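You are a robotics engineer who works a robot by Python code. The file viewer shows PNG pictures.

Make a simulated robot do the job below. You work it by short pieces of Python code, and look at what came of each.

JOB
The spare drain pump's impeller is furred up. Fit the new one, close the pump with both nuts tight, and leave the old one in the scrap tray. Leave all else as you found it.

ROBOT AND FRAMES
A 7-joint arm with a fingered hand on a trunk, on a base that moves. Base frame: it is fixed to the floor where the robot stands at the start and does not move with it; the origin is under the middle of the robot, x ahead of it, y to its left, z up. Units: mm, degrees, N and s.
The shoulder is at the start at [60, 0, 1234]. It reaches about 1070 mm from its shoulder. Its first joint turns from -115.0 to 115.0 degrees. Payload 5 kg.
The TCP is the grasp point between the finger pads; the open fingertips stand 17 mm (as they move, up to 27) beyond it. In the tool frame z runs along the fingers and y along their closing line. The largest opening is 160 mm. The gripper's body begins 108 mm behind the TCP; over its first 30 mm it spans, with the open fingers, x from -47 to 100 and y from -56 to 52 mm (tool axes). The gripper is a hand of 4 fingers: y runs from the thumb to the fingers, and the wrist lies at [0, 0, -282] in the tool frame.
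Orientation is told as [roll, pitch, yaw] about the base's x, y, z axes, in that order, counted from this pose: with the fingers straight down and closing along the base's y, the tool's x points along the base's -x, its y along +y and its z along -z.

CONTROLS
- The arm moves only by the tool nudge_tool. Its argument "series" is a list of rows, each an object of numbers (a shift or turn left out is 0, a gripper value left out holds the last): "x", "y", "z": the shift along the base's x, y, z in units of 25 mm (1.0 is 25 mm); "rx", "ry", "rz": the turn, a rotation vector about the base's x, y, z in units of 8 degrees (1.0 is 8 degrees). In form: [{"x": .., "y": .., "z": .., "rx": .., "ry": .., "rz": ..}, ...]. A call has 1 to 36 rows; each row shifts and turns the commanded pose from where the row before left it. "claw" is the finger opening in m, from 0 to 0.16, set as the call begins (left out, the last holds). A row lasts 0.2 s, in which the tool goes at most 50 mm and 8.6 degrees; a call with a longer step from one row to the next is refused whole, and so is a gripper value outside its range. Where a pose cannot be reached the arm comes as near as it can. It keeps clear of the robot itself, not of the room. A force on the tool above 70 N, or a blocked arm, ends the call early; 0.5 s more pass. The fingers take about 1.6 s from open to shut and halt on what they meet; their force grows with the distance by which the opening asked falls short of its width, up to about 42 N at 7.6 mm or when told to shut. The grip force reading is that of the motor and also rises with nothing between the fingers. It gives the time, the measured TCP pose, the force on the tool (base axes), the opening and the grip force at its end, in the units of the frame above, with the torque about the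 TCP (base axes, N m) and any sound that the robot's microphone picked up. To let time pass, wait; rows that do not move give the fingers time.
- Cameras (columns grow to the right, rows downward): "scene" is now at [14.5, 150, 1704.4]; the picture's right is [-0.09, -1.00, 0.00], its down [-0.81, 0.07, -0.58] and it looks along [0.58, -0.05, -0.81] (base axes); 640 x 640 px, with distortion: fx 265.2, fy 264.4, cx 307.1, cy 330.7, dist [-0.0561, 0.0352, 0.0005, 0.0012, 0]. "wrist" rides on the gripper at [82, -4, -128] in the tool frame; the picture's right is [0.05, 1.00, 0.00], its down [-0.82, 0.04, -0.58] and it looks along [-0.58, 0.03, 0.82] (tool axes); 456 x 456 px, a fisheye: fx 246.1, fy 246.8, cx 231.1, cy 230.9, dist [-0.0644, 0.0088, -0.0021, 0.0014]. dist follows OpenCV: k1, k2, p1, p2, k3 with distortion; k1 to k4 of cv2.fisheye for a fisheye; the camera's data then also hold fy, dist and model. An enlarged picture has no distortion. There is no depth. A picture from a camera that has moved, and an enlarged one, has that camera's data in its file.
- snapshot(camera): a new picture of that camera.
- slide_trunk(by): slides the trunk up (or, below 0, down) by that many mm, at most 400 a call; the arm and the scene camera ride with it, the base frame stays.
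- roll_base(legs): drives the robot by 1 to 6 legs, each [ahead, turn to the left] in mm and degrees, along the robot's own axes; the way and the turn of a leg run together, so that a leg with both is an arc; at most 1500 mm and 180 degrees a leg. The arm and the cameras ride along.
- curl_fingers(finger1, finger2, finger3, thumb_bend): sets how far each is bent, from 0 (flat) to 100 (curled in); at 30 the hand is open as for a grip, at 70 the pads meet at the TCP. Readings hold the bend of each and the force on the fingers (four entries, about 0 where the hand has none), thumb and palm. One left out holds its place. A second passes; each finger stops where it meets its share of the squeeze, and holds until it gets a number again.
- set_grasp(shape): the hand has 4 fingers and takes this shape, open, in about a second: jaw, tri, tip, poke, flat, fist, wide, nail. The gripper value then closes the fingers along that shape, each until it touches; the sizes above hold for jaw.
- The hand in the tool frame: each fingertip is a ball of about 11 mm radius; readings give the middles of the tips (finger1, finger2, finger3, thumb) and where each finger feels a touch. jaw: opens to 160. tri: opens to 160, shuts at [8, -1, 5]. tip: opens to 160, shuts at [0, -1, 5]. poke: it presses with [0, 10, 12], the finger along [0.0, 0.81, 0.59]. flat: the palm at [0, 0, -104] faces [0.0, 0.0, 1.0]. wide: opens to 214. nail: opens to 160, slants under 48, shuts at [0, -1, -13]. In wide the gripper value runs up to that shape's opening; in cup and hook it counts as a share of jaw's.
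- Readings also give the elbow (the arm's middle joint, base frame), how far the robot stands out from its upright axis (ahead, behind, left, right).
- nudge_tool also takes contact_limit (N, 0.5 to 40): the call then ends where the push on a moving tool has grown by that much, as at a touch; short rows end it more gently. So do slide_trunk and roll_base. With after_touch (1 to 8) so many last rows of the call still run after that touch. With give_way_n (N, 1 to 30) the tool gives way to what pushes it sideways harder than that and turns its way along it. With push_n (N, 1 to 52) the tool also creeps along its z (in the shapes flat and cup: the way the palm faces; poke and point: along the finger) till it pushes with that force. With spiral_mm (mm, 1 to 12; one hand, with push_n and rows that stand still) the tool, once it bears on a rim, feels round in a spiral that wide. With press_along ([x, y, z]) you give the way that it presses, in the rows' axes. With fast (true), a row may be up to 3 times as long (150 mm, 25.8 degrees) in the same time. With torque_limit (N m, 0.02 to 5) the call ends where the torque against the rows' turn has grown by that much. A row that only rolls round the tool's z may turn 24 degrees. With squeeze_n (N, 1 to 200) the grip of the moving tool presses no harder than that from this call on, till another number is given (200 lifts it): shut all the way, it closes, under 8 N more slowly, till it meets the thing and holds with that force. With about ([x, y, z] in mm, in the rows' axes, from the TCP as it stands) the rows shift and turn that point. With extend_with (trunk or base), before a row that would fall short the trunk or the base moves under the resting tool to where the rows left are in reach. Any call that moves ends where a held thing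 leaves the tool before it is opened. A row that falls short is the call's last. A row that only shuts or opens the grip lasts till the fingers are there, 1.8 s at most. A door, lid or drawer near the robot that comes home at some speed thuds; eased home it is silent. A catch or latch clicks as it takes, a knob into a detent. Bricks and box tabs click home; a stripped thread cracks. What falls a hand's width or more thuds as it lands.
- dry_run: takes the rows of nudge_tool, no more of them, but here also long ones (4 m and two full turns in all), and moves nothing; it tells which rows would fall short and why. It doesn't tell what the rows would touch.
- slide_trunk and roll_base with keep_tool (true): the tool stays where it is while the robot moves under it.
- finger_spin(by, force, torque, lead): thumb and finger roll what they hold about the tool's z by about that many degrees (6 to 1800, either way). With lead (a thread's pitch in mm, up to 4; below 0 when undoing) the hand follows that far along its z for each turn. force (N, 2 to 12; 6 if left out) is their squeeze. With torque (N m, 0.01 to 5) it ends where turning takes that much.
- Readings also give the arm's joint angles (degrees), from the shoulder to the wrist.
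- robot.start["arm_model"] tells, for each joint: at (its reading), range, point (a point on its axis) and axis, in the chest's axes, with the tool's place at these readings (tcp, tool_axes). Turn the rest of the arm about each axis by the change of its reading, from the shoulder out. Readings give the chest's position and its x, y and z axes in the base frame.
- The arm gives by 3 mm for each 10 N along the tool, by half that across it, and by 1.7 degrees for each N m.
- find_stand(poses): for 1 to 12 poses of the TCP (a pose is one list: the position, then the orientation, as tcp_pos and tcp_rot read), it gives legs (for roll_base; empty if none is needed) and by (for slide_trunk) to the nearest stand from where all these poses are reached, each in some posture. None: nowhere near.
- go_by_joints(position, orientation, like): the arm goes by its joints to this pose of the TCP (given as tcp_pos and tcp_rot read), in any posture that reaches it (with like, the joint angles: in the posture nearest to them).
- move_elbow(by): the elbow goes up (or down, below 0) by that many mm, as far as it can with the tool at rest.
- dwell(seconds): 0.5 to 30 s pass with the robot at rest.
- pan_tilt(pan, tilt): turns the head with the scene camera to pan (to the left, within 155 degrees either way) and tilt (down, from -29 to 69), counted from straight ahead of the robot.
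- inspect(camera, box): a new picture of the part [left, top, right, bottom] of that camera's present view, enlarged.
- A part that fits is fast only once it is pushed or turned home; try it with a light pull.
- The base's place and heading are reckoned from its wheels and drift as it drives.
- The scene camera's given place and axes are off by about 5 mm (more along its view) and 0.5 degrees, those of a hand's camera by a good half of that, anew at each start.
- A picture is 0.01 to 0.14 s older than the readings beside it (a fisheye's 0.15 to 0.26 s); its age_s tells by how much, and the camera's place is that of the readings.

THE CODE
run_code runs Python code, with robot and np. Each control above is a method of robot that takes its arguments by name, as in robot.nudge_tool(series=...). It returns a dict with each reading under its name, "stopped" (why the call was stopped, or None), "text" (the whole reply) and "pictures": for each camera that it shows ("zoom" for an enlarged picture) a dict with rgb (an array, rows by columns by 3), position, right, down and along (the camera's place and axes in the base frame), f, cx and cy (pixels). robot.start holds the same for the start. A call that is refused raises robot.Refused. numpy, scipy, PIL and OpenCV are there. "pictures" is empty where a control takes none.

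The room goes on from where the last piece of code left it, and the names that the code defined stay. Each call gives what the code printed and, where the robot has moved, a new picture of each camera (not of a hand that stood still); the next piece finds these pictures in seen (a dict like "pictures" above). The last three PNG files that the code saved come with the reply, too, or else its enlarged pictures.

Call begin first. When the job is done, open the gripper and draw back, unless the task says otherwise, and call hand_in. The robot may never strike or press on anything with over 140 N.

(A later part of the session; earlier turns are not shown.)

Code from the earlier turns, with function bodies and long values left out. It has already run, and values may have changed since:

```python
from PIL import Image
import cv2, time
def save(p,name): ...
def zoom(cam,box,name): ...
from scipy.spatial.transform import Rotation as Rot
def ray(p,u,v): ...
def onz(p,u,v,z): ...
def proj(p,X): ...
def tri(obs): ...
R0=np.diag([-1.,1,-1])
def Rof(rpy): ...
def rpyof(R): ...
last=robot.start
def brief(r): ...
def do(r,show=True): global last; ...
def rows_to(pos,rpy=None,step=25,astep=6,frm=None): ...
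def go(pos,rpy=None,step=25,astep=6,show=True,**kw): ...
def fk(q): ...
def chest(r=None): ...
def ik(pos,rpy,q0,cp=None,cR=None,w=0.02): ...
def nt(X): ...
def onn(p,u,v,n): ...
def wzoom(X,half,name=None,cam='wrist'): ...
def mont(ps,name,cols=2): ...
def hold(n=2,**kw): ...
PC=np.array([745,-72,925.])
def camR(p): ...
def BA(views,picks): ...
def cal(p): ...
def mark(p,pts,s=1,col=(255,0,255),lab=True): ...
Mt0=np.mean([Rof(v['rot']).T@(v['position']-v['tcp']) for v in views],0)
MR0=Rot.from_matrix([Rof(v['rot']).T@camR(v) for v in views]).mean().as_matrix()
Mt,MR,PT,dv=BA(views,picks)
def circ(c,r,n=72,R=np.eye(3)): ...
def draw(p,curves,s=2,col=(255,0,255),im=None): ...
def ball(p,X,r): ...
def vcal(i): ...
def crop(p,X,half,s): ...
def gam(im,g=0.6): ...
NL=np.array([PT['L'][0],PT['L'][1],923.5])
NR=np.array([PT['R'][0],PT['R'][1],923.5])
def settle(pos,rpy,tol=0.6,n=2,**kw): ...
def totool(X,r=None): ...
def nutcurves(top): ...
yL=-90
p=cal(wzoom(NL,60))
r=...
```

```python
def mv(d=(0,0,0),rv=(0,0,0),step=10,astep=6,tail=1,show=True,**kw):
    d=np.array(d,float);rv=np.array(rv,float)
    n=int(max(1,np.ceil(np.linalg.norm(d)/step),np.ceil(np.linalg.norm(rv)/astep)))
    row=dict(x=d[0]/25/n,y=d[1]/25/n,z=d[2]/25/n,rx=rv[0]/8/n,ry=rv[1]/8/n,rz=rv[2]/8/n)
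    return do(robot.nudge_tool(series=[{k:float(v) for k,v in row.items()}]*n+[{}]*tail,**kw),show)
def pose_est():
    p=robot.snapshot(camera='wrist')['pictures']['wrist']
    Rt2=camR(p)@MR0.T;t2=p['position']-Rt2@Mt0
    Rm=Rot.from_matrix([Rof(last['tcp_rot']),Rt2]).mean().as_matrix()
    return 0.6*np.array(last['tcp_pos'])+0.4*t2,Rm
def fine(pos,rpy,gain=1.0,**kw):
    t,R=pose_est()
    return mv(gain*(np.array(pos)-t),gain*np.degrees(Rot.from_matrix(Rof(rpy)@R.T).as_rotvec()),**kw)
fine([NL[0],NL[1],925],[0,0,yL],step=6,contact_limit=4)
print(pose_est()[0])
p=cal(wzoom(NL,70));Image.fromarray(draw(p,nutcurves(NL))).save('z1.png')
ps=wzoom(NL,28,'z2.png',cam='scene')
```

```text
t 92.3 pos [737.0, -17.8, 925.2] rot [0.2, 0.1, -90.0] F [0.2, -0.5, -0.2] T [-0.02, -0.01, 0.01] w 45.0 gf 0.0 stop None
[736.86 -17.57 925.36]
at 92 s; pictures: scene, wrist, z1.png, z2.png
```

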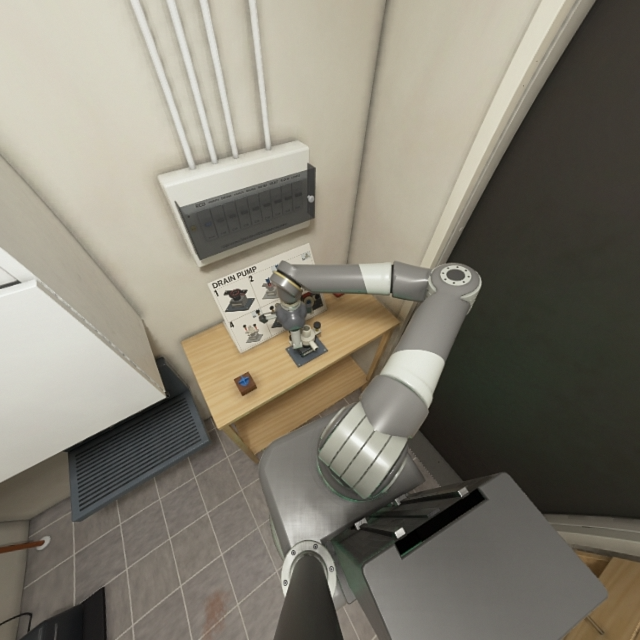

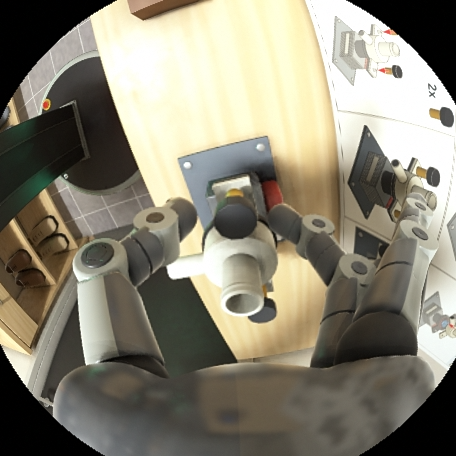

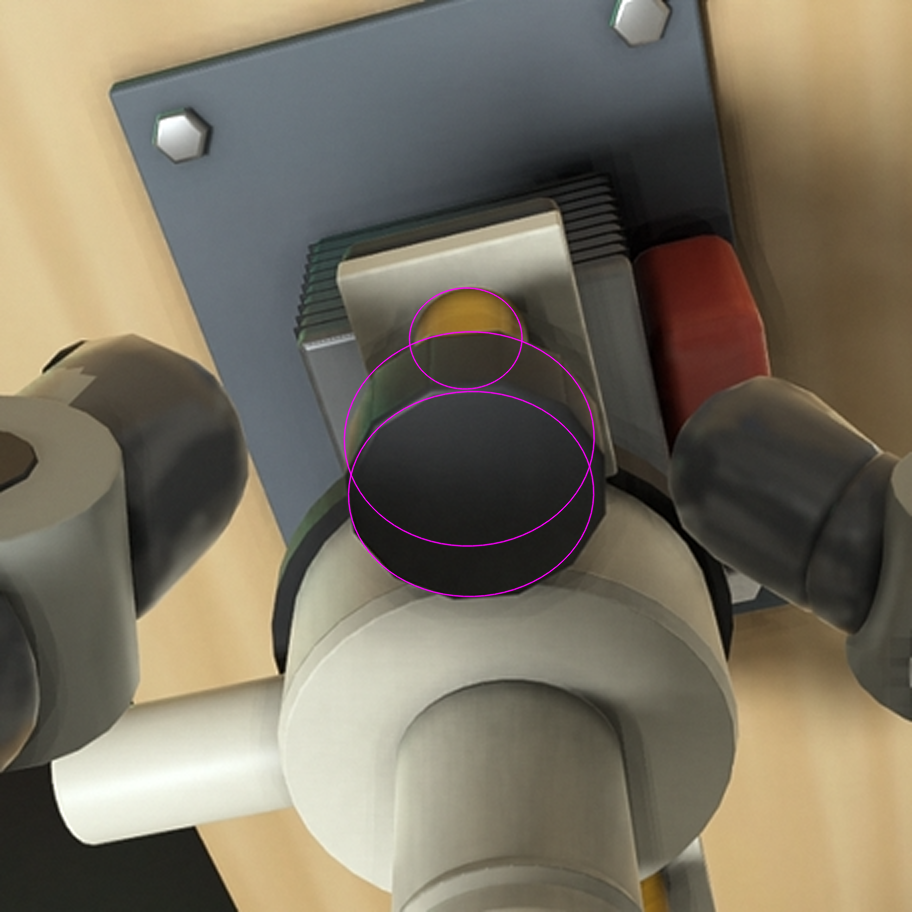

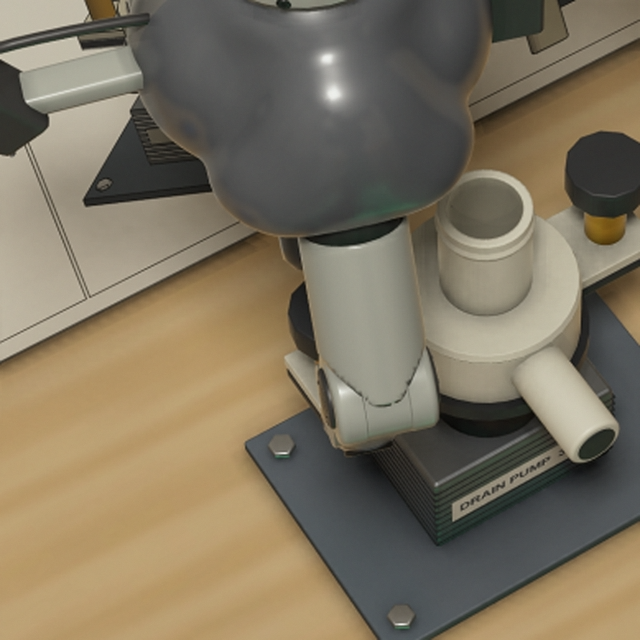

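```python
mv([1.3,0,0])
r=hold(6,claw=0.0,squeeze_n=30);brief(r);print(r['fingertips'],r['touch'],r['finger forces'])
gL0=cal(wzoom(NL,70))
for i in range(10):
    r=mv(rv=[0,0,2],tail=1)
    if abs(r['wrist_torque'][2])>0.9: break
print(r['fingertips'],r['touch'],r['finger forces'])
gL1=cal(wzoom(NL,70))
mont([gam(gL0['rgb']),gam(gL1['rgb'])],'z1.png')
```

```text
t 92.9 pos [737.1, -17.1, 923.4] rot [0.1, 0.0, -89.9] F [0.9, 0.8, -0.2] T [0.0, 0.05, 0.0] w 45.0 gf 0.1 stop None
t 95.3 pos [739.6, -16.7, 924.4] rot [0.2, 0.0, -90.0] F [1.4, 0.0, -0.2] T [0.0, -0.07, -0.06] w 22.2 gf 29.8 stop None
[[29.9, 97.7, 3.8], [-0.3, 20.6, 5.1], [-29.5, 101.2, 2.3], [-0.6, -23.5, 2.8]] [None, [1.0, 12.3, 6.2], None, [-0.6, -14.9, 4.5]] [0.0, 27.3, 0.0, 0.1, 25.9, 0.0]
t 95.9 pos [739.5, -16.6, 924.3] rot [0.4, 0.0, -88.1] F [2.5, -0.6, -0.8] T [-0.01, -0.07, -0.05] w 22.4 gf 29.9 stop None
t 96.8 pos [739.6, -16.6, 924.5] rot [0.5, 0.0, -86.2] F [0.7, 0.4, 0.1] T [-0.03, -0.05, -0.02] w 22.4 gf 29.7 stop None
t 97.3 pos [739.6, -16.6, 924.5] rot [0.1, 0.2, -84.2] F [1.4, -0.4, -0.4] T [0.0, -0.13, -0.02] w 22.4 gf 29.5 stop None
t 97.8 pos [739.5, -16.7, 924.5] rot [0.1, 0.3, -82.2] F [1.5, 3.1, 0.0] T [0.04, -0.08, -0.02] w 22.4 gf 29.3 stop None
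t 98.3 pos [739.5, -16.7, 924.5] rot [0.4, 0.2, -80.4] F [1.1, 3.2, -0.4] T [-0.01, -0.05, -0.09] w 22.4 gf 30.4 stop None
t 98.8 pos [739.5, -16.7, 924.5] rot [0.3, -0.2, -78.2] F [0.6, 3.5, -0.3] T [0.07, -0.07, -0.07] w 22.4 gf 30.0 stop None
t 99.4 pos [739.5, -16.7, 924.5] rot [0.4, -0.1, -76.2] F [0.4, 4.6, 0.6] T [0.05, -0.05, -0.07] w 22.4 gf 29.8 stop None
t 99.9 pos [739.5, -16.6, 924.5] rot [0.0, 0.2, -74.2] F [-0.3, 3.1, -0.1] T [0.04, -0.07, -0.05] w 22.4 gf 30.2 stop None
t 100.4 pos [739.5, -16.6, 924.5] rot [0.3, 0.1, -72.1] F [0.5, 3.5, 0.5] T [0.04, -0.04, -0.06] w 22.4 gf 29.8 stop None
t 100.9 pos [739.5, -16.6, 924.5] rot [0.4, 0.1, -70.1] F [-0.1, 3.3, 0.2] T [0.01, -0.02, -0.02] w 22.4 gf 29.8 stop None
[[29.8, 95.7, 3.6], [-0.3, 20.6, 5.1], [-30.0, 94.3, 4.5], [-0.6, -23.5, 2.8]] [None, [0.1, 13.8, 5.7], None, [-0.8, -14.6, 4.1]] [0.0, 27.7, 0.1, 0.1, 26.3, 0.0]
at 101 s; pictures: scene, wrist, z1.png
```

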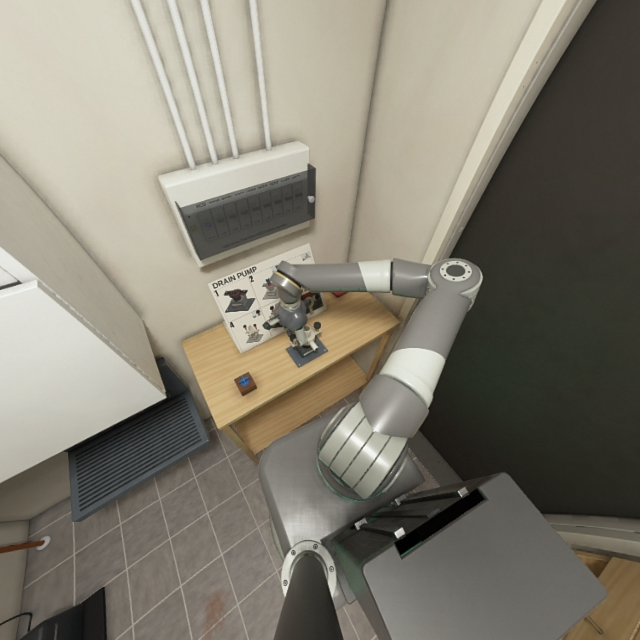

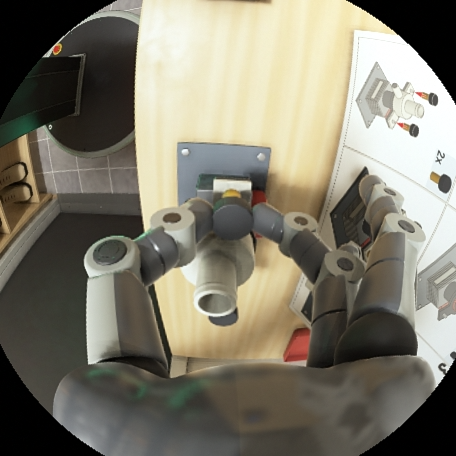

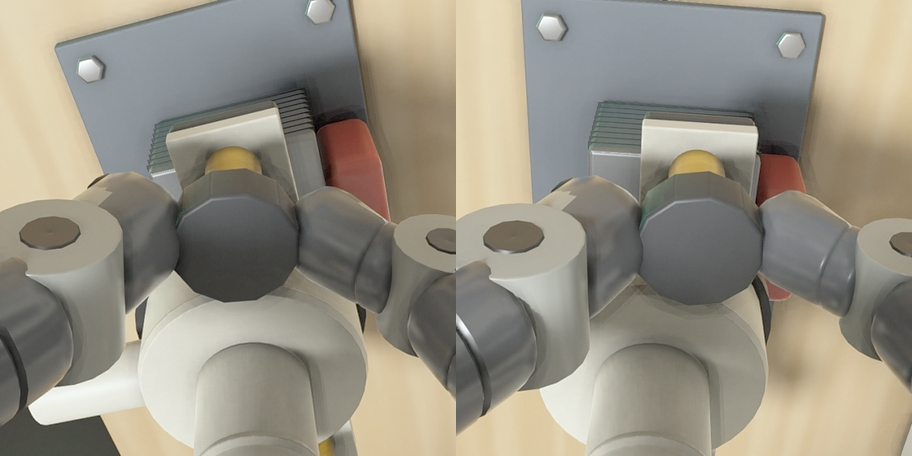

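```python
def topview(p,c,half=25,s=10,yaw=0):
    a=np.radians(yaw);ex=np.array([np.cos(a),np.sin(a),0]);ey=np.array([-np.sin(a),np.cos(a),0])
    g=(np.arange(2*half*s)+0.5)/s-half
    U,V=np.meshgrid(g,g)
    X=np.array(c)[None]+(-V.ravel())[:,None]*ex+(-U.ravel())[:,None]*ey
    uv=proj(p,X).reshape(U.shape+(2,)).astype(np.float32)
    return cv2.remap(p['rgb'],uv[...,0],uv[...,1],cv2.INTER_CUBIC)
mont([gam(topview(gL0,NL,20,12),0.5),gam(topview(gL1,NL,20,12),0.5)],'z1.png')
```

```text
at 101 s; pictures: z1.png
```

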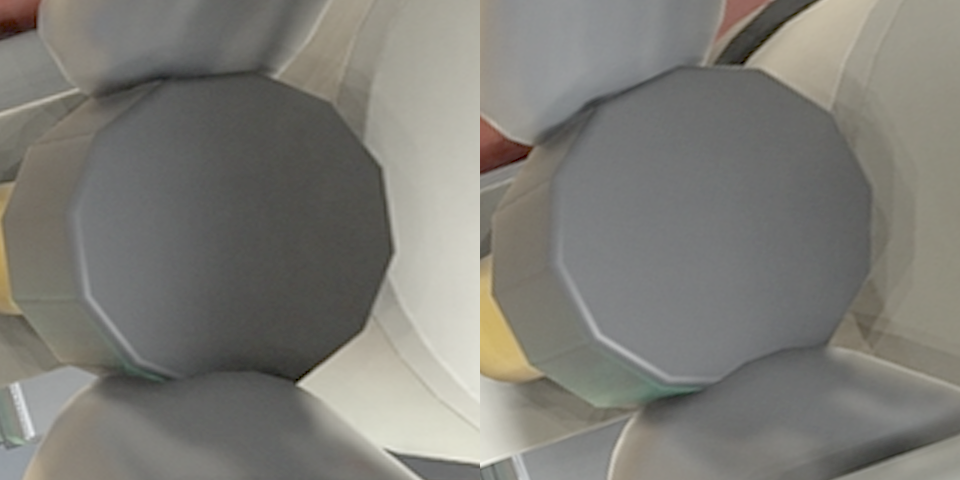

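```python
hold(4,claw=0.036)
mv([-0.9,-0.3,0],[0,0,-10])
a0=cal(wzoom(NL,70))
r=do(robot.finger_spin(by=-360,lead=-1.0,force=6));print(r['text'])
a1=cal(wzoom(NL,70))
ims=[]
for a in (a0,a1):
    q=dict(a);q['rgb']=gam(a['rgb']);ims.append(draw(q,nutcurves(NL),s=2))
mont(ims,'z1.png')
```

```text
t 103.5 pos [736.9, -19.6, 923.6] rot [0.3, 0.3, -80.0] F [-0.3, -0.4, 0.2] T [-0.02, -0.02, -0.01] w 38.1 gf 0.2 stop None
t 141.4 pos [701.8, -28.6, 929.7] rot [-1.3, -2.4, 21.4] F [-0.3, -0.3, 0.2] T [-0.01, 0.02, 0.02] w 0.0 gf 6.2 stop the grip shut on nothing
clock: 141.4
tcp_pos: [701.8, -28.6, 929.7]
tcp_rot: [-1.3, -2.4, 21.4]
contact_force: [-0.3, -0.3, 0.2]
mean force: [-0.1, 0.07, -0.02]
wrist_torque: [-0.01, 0.02, 0.02]
grip_width: 0.0
gripper_force: 6.2
shape: tip
bend: [27.0, 71.0, 27.0, 70.0]
finger forces: [0.0, 0.1, 0.0, 0.1, 0.0, 0.0]
fingertips: [[30.2, 94.4, 4.7], [0.6, 7.0, 5.5], [-29.9, 94.2, 4.9], [0.5, -12.0, 3.6]]
joint angles: [66.5, 61.3, 70.5, 128.4, -98.1, 67.2, -65.1]
elbow: [501.5, -312.1, 1411.5]
trunk travel left (down, up): [-848.0, 142.0]
robot x, y, heading: [222.5, -54.6, 9.8]
stands out: [532.0, 302.0, 345.0, 391.0]
chest position: [220.6, -54.0, 1236.9]
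chest axes: [[0.985, 0.1727, 0.0], [-0.1727, 0.985, 0.0], [0.0, 0.0, 1.0]]
head pan, tilt: [-25.0, 54.0]
fingers rolled: -119.0
strokes: 3
stopped: the grip shut on nothing
at 141 s; pictures: scene, wrist, z1.png
```

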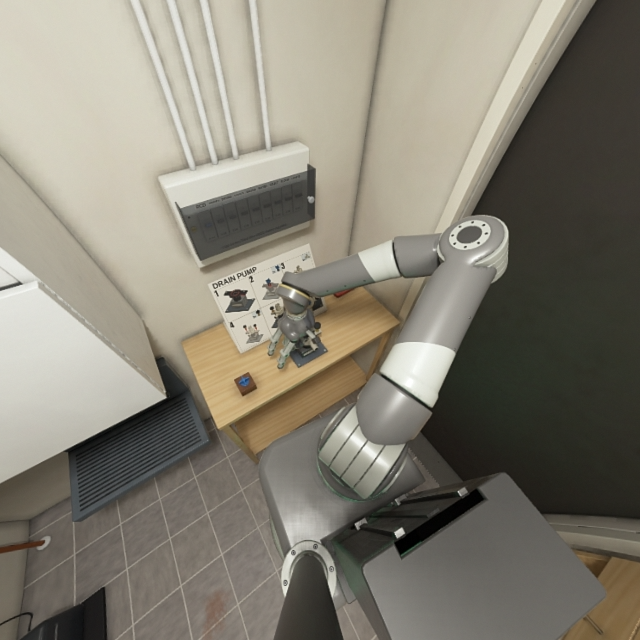

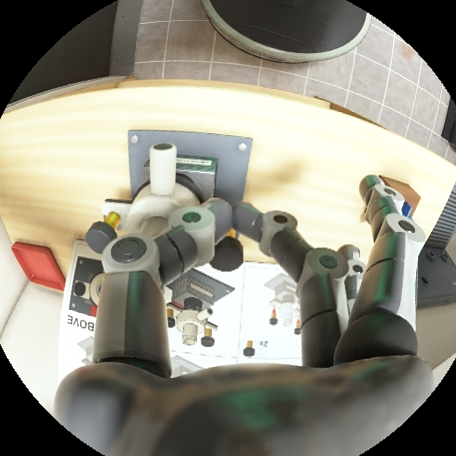

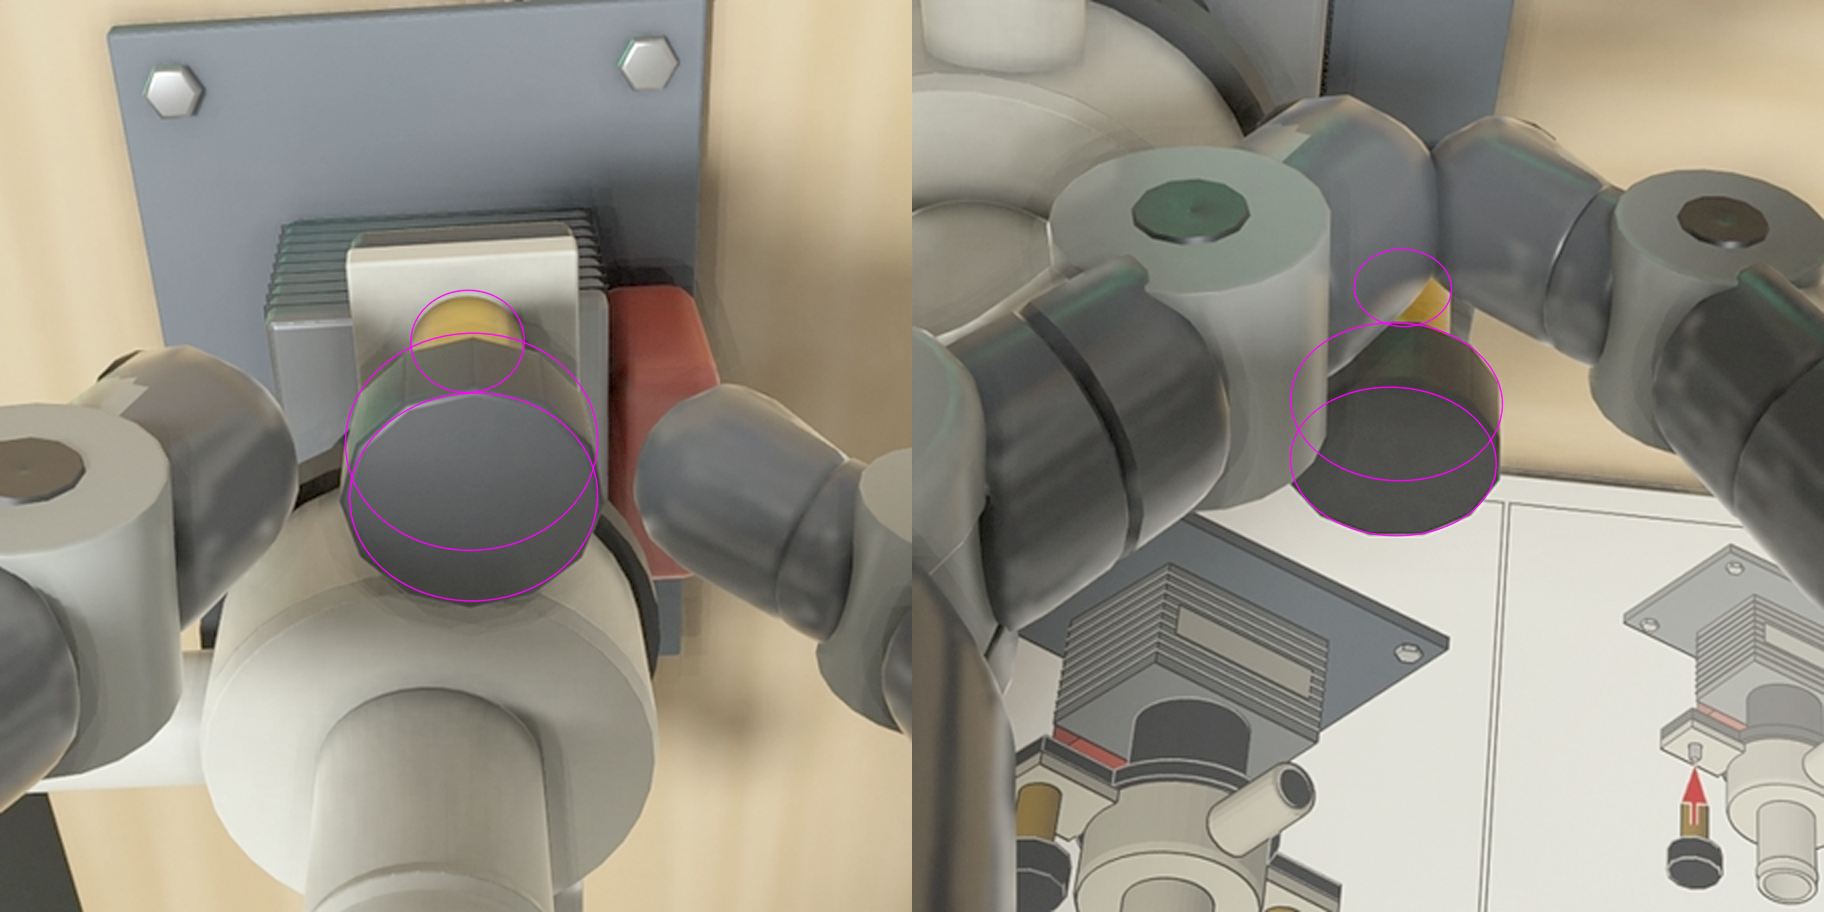

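```python
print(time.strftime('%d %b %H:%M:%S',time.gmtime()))
mv([-8,0,0],contact_limit=5)
mv([0,0,70],step=10,contact_limit=6)
hold(4,claw=0.046)
go([NL[0],NL[1],995],[0,0,-80],astep=8)
fine([NL[0],NL[1],965],[0,0,-80])
p=cal(wzoom(PC,80))
def cross(X,r=1.5): return [np.array([X-[r,0,0],X+[r,0,0]]),np.array([X-[0,r,0],X+[0,r,0]])]
Image.fromarray(draw(p,nutcurves(NL)+nutcurves(NR)+[circ(PT['I'],14)]+sum([cross(PT[k]) for k in PT if k[0] in 'bp'],[]))).save('z1.png')
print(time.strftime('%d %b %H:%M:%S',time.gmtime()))
```

```text
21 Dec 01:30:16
t 142.4 pos [693.6, -26.9, 930.1] rot [-1.3, -2.4, 21.4] F [-0.1, 0.3, 0.3] T [-0.02, 0.03, 0.01] w 0.0 gf 30.2 stop None
t 145.9 pos [692.8, -28.6, 999.3] rot [-1.3, -2.4, 21.4] F [0.3, -0.5, 0.3] T [0.03, 0.03, -0.04] w 0.0 gf 30.2 stop None
t 150.8 pos [738.2, -17.7, 997.0] rot [-0.1, -0.1, -80.1] F [-0.7, 0.2, 0.3] T [0.0, 0.0, 0.0] w 45.1 gf 0.0 stop None
t 152.0 pos [739.5, -18.7, 964.5] rot [0.0, 0.3, -80.1] F [-0.1, 0.2, -0.4] T [0.0, 0.01, 0.01] w 45.1 gf 0.2 stop None
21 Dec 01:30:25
at 152 s; pictures: scene, wrist, z1.png
```

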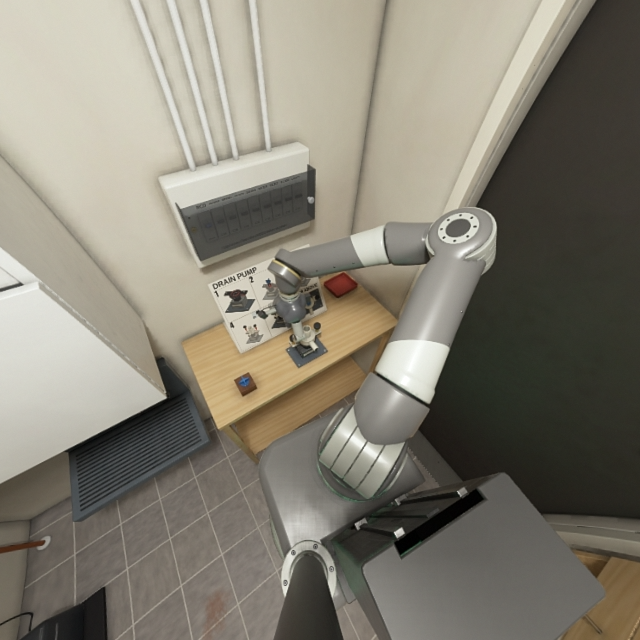

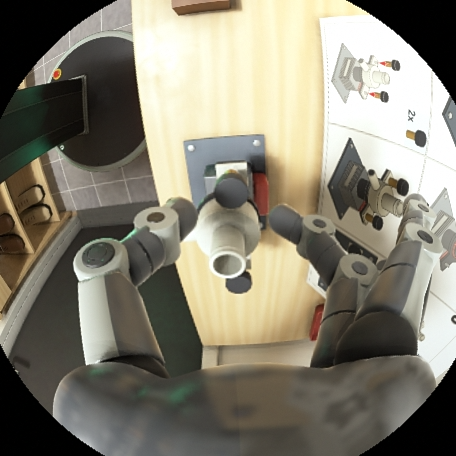

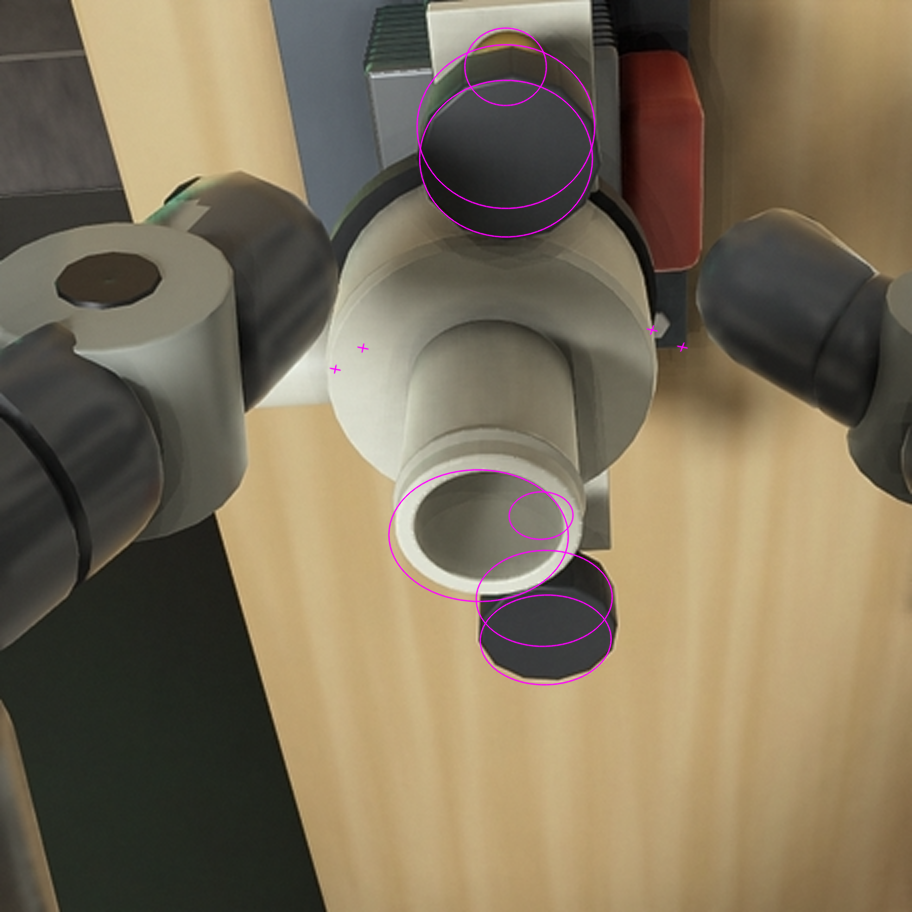

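```python
def roll(deg,dz=0,astep=16,tail=1,show=False,**kw):
    n=int(max(1,np.ceil(abs(deg)/astep)))
    row=dict(rz=float(deg/8/n))
    if dz: 
        n=int(max(1,np.ceil(abs(deg)/8)));row=dict(rz=float(deg/8/n),z=float(dz/25/n))
    return do(robot.nudge_tool(series=[row]*n+[{}]*tail,**kw),show)
def knobfit(p,top,rng=4,rad=13.6):
    g=cv2.GaussianBlur(gam(p['rgb']).astype(np.float32).mean(2),(0,0),0.8)
    d=p['position']-top;a0=np.arctan2(d[1],d[0])
    a1=a0+np.radians(np.linspace(-80,80,40));a2=a0+np.pi+np.radians(np.linspace(-85,85,44))
    U=np.r_[np.stack([np.cos(a1),np.sin(a1),0*a1],1),np.stack([np.cos(a2),np.sin(a2),0*a2],1)]
    Z=np.r_[np.full(len(a1),-10.7),np.full(len(a2),-0.8)][:,None]*[0,0,1]
    def samp(X):
        uv=proj(p,X).astype(np.float32);return cv2.remap(g,uv[None,:,0],uv[None,:,1],cv2.INTER_LINEAR)[0]
    best=(-1e9,None)
    c=np.zeros(3)
    for st,r in ((0.5,rng),(0.1,0.5)):
        c0=c.copy()
        for dx in np.arange(-r,r+1e-6,st):
            for dy in np.arange(-r,r+1e-6,st):
                o=c0+[dx,dy,0]
                sc=np.clip(samp(top+o+Z+U*(rad+0.6))-samp(top+o+Z+U*(rad-0.6)),-20,70).mean()
                if sc>best[0]: best=(sc,o)
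        c=best[1]
    return top+c,best[0]
def toolpic(p):
    q=dict(p);Rc=R0@MR;q['position']=R0@Mt;q['right'],q['down'],q['along']=Rc[:,0],Rc[:,1],Rc[:,2];return q
def knobrel(h=-1.5,name=None):
    r=robot.inspect(camera='wrist',box=[172,146,292,266]);p=toolpic(r['pictures']['zoom'])
    c,sc=knobfit(p,np.array([0,0,h]),rng=6)
    if name:
        q=dict(p);q['rgb']=gam(p['rgb']);Image.fromarray(draw(q,nutcurves(c))).save(name)
    return c,sc
fine([NL[0],NL[1],940],[0,0,-80]);fine([NL[0],NL[1],925.5],[0,0,-80],contact_limit=4)
print(knobrel(name='z1.png'))
roll(-40,show=True,astep=8,contact_limit=4);print(knobrel(name='z2.png'),last['finger forces'])
s1=wzoom(NL,32,cam='scene')
roll(80,show=True,astep=8,contact_limit=4);print(knobrel(),last['finger forces'])
s2=wzoom(NL,32,cam='scene')
mont([s1,s2],'z3.png')
```

```text
t 153.0 pos [738.0, -18.0, 939.8] rot [0.0, 0.3, -80.1] F [-0.6, -0.3, -0.2] T [-0.01, 0.01, -0.03] w 45.1 gf 0.1 stop None
t 154.1 pos [736.7, -18.1, 925.3] rot [0.2, -0.3, -80.0] F [0.2, -0.4, 0.4] T [0.01, -0.01, -0.01] w 45.1 gf 0.1 stop None
(array([ 0.2,  0.8, -1.5]), np.float32(27.431036))
t 155.5 pos [736.9, -18.4, 925.2] rot [0.1, -0.5, -119.9] F [-0.2, -0.2, -0.5] T [0.01, -0.01, 0.0] w 45.1 gf 0.2 stop None
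(array([-1. ,  0.6, -1.5]), np.float32(43.38153)) [0.0, 0.1, 0.0, 0.1, 0.0, 0.0]
t 158.1 pos [736.7, -18.0, 925.1] rot [0.4, -0.5, -39.7] F [0.0, -1.0, 0.3] T [0.0, -0.04, 0.0] w 45.1 gf 0.1 stop None
(array([ 0.4,  0.3, -1.5]), np.float32(40.866127)) [0.0, 0.0, 0.0, 0.0, 0.0, 0.0]
at 158 s; pictures: scene, wrist, z1.png, z2.png, z3.png
```

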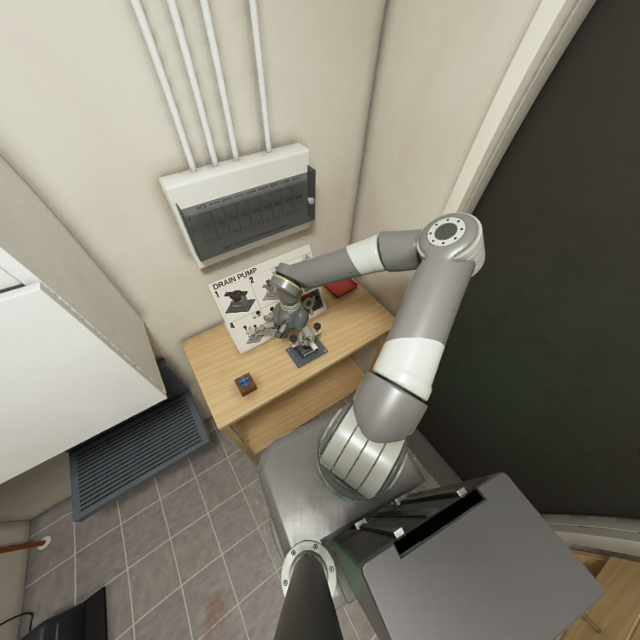

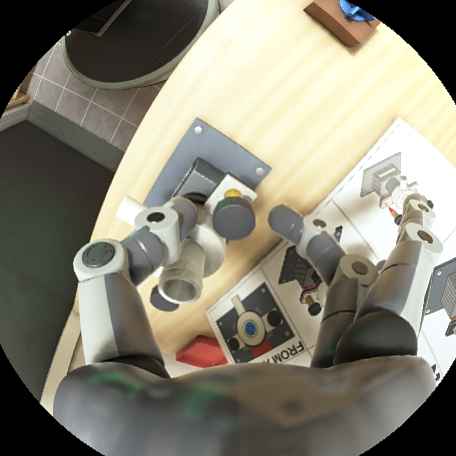

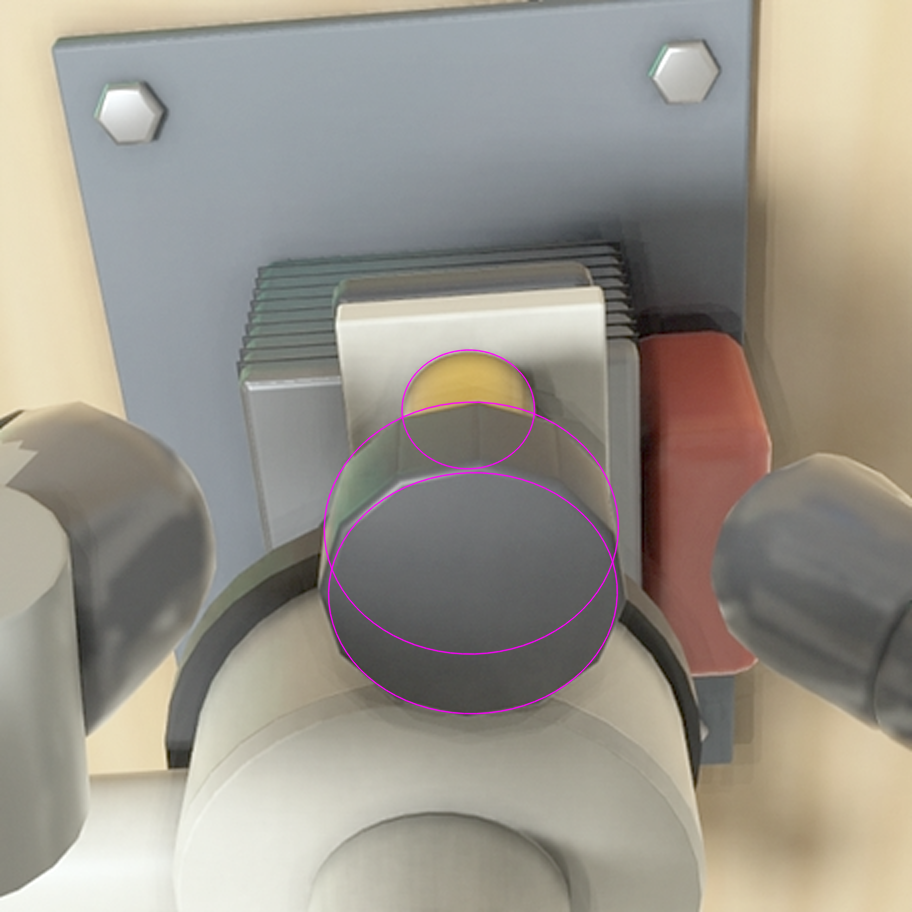

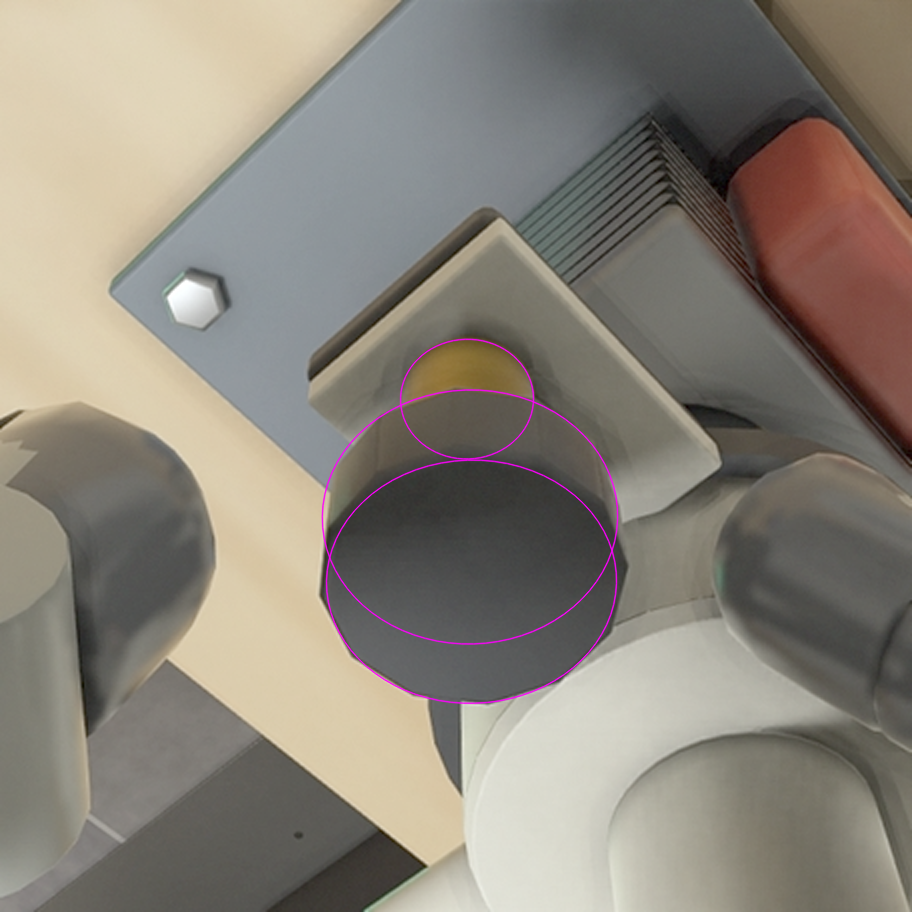

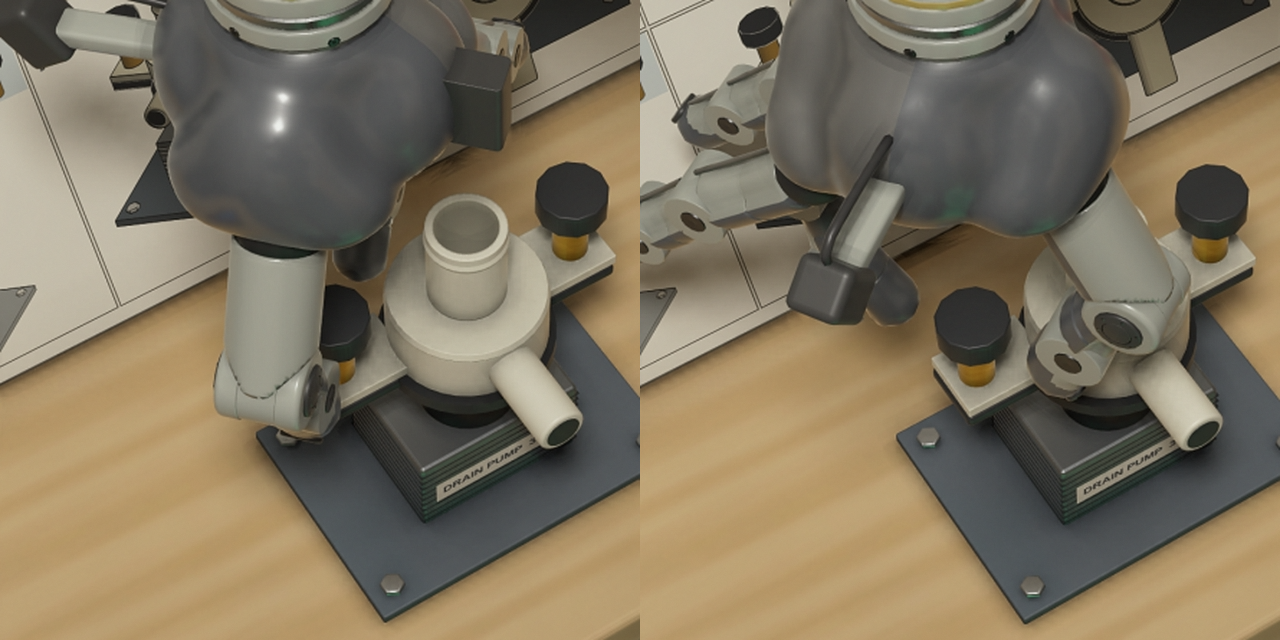

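```python
def fmean(n=3):
    r=hold(n);return np.array(r.get('mean force',r['contact_force']))
def undo_stroke(ya,sw=80,pitch=1.0,sq=12,pull=2.0):
    roll(ya-last['tcp_rot'][2],astep=20,claw=0.038)
    k0,sc0=knobrel()
    r=do(robot.nudge_tool(series=[{}],claw=0.0,squeeze_n=sq),False);f0=fmean(2);w=last['grip_width']
    r=roll(sw,dz=pitch*sw/360,tail=2);f1=np.array(r['mean force']);t1=r['wrist_torque'][2]
    if r['stopped']: print('STOP',r['stopped']);return 'stop'
    r=mv([0,0,pull],tail=3,show=False);f2=np.array(r['mean force'])
    print(f"k0 {k0[:2]} w {w} f0 {f0} f1 {f1} Tz {t1} pull {f2[2]:.1f} pos {last['tcp_pos']} rot {last['tcp_rot']} w {last['grip_width']}")
    if f2[2]>-1.6: return 'free?'
    mv([0,0,-pull],tail=0,show=False)
    do(robot.nudge_tool(series=[{}],claw=0.038),False)
    return 'on'
mv([0.8,0.15,0],show=False)
nL=0
for i in range(4):
    s=undo_stroke(-120);nL+=1
    if s!='on': break
print(s,nL,knobrel(name='z1.png'),last['clock'])
```

```text
k0 [0.2 0.1] w 22.4 f0 [ 0.73 -0.3   0.  ] f1 [-0.13  2.34 -0.08] Tz -0.02 pull -2.0 pos [738.2, -16.6, 924.8] rot [0.2, -0.4, -40.2] w 22.3
k0 [-0.   0.3] w 23.8 f0 [ 0.67 -0.33 -0.09] f1 [-0.14 -0.18  0.83] Tz -0.03 pull -4.8 pos [738.1, -17.6, 926.2] rot [0.2, -0.3, -39.9] w 23.7
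k0 [ 0.6 -0. ] w 23.2 f0 [ 1.19 -0.73  0.14] f1 [0.86 2.48 0.02] Tz -0.02 pull -3.7 pos [738.7, -17.3, 924.8] rot [-0.1, -0.3, -39.7] w 23.4
k0 [-0.4 -0. ] w 23.7 f0 [ 1.36 -1.02 -0.3 ] f1 [1.08 0.3  1.02] Tz -0.07 pull -3.9 pos [738.7, -17.8, 925.8] rot [0.3, -0.3, -40.5] w 23.3
on 4 (array([ 0.1, -0.6, -1.5]), np.float32(36.475433)) 194.6
at 195 s; pictures: scene, wrist, z1.png
```

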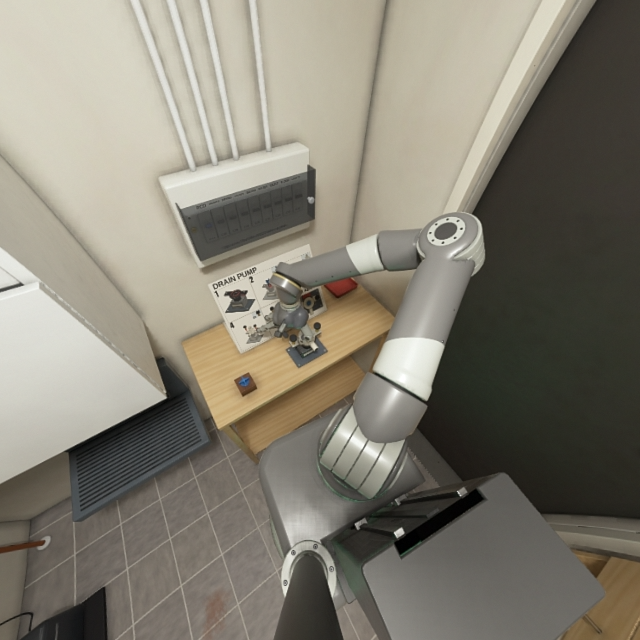

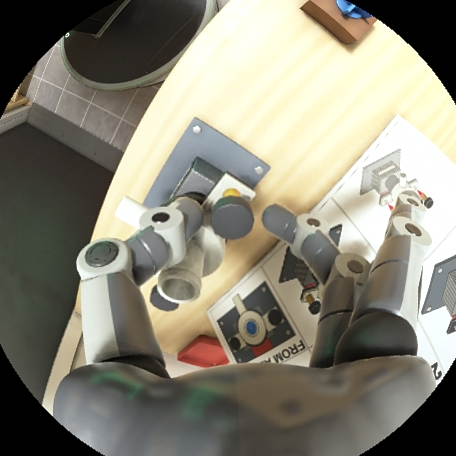

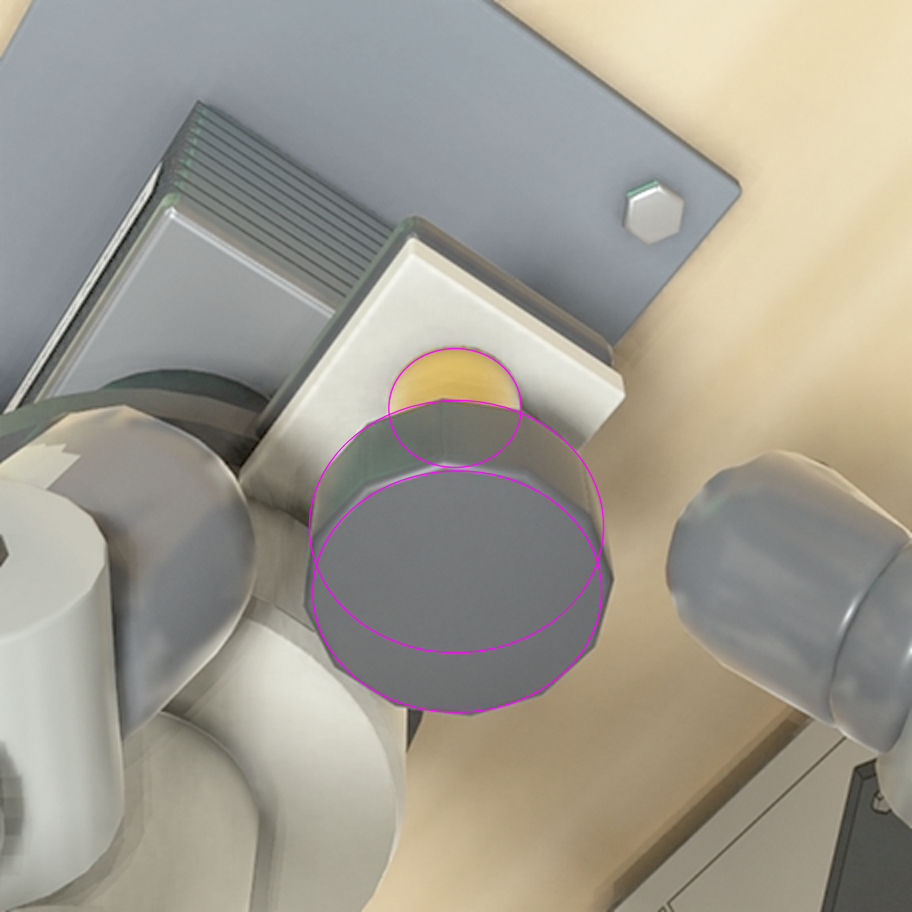

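```python
for i in range(12):
    s=undo_stroke(-120,pull=2.5);nL+=1
    if s!='on': break
print(s,nL,knobrel(name='z1.png'),last['clock'])
s2=wzoom(NL,26,'z2.png',cam='scene')
```

```text
k0 [-0.   0.3] w 23.7 f0 [ 0.69 -0.28  0.01] f1 [-0.23  1.04 -0.01] Tz 0.0 pull -4.5 pos [738.1, -17.8, 926.3] rot [0.0, -0.4, -39.7] w 23.8
k0 [ 0.5 -0.7] w 24.3 f0 [0.08 0.02 0.01] f1 [-0.1   0.02  0.13] Tz -0.01 pull -5.8 pos [737.2, -17.8, 926.6] rot [0.2, -0.3, -40.1] w 23.6
k0 [ 0.6 -0. ] w 22.4 f0 [ 0.83 -0.83 -0.06] f1 [0.24 0.43 0.23] Tz 0.01 pull -4.1 pos [738.5, -18.2, 926.7] rot [0.2, -0.3, -40.2] w 22.3
k0 [1.1 0.3] w 22.9 f0 [ 0.43 -0.41  0.  ] f1 [0.36 0.14 0.55] Tz 0.02 pull -4.8 pos [737.6, -17.5, 926.1] rot [0.4, -0.4, -39.9] w 23.0
k0 [0.8 0.6] w 24.2 f0 [ 0.24 -0.49  0.01] f1 [ 0.31 -0.14  0.52] Tz -0.04 pull -6.5 pos [739.3, -18.1, 926.6] rot [0.1, -0.7, -40.0] w 23.8
k0 [ 1.4 -0. ] w 24.3 f0 [ 0.48 -0.52 -0.1 ] f1 [-0.09 -0.13  0.19] Tz -0.05 pull -4.9 pos [738.0, -17.8, 927.2] rot [0.1, -0.3, -40.2] w 24.1
k0 [ 0.9 -0.3] w 23.4 f0 [ 0.78 -0.56 -0.2 ] f1 [0.37 1.57 0.44] Tz -0.05 pull -4.3 pos [737.4, -17.1, 927.0] rot [0.2, -0.3, -40.1] w 23.2
k0 [ 2.  -0.4] w 23.9 f0 [-0.38  0.14  0.07] f1 [-0.16  0.63 -0.05] Tz -0.02 pull -4.8 pos [737.7, -17.8, 926.3] rot [0.0, -0.5, -39.8] w 23.8
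k0 [ 1.8 -0.3] w 22.6 f0 [ 1.93 -0.31  0.36] f1 [0.15 0.54 0.75] Tz 0.0 pull -4.3 pos [737.4, -17.2, 925.6] rot [0.3, -0.4, -40.1] w 22.6
k0 [ 1.8 -0.1] w 23.4 f0 [ 0.18 -0.31 -0.36] f1 [-0.03  0.12  0.1 ] Tz -0.02 pull -4.6 pos [738.1, -17.8, 926.9] rot [0.1, -0.2, -40.0] w 23.1
k0 [ 2.3 -0.6] w 23.2 f0 [ 0.95 -0.46  0.18] f1 [-0.66  0.77 -0.18] Tz -0.01 pull -2.7 pos [737.8, -18.6, 925.8] rot [0.1, -0.5, -39.8] w 23.1
k0 [ 1.8 -0.4] w 23.2 f0 [ 0.27 -0.04 -0.38] f1 [-0.67 -0.33  0.06] Tz -0.04 pull -5.9 pos [737.4, -17.8, 926.8] rot [0.1, -0.5, -40.2] w 22.3
on 16 (array([ 1.9, -0.3, -1.5]), np.float32(31.04934)) 303.8
at 304 s; pictures: scene, wrist, z1.png, z2.png
```

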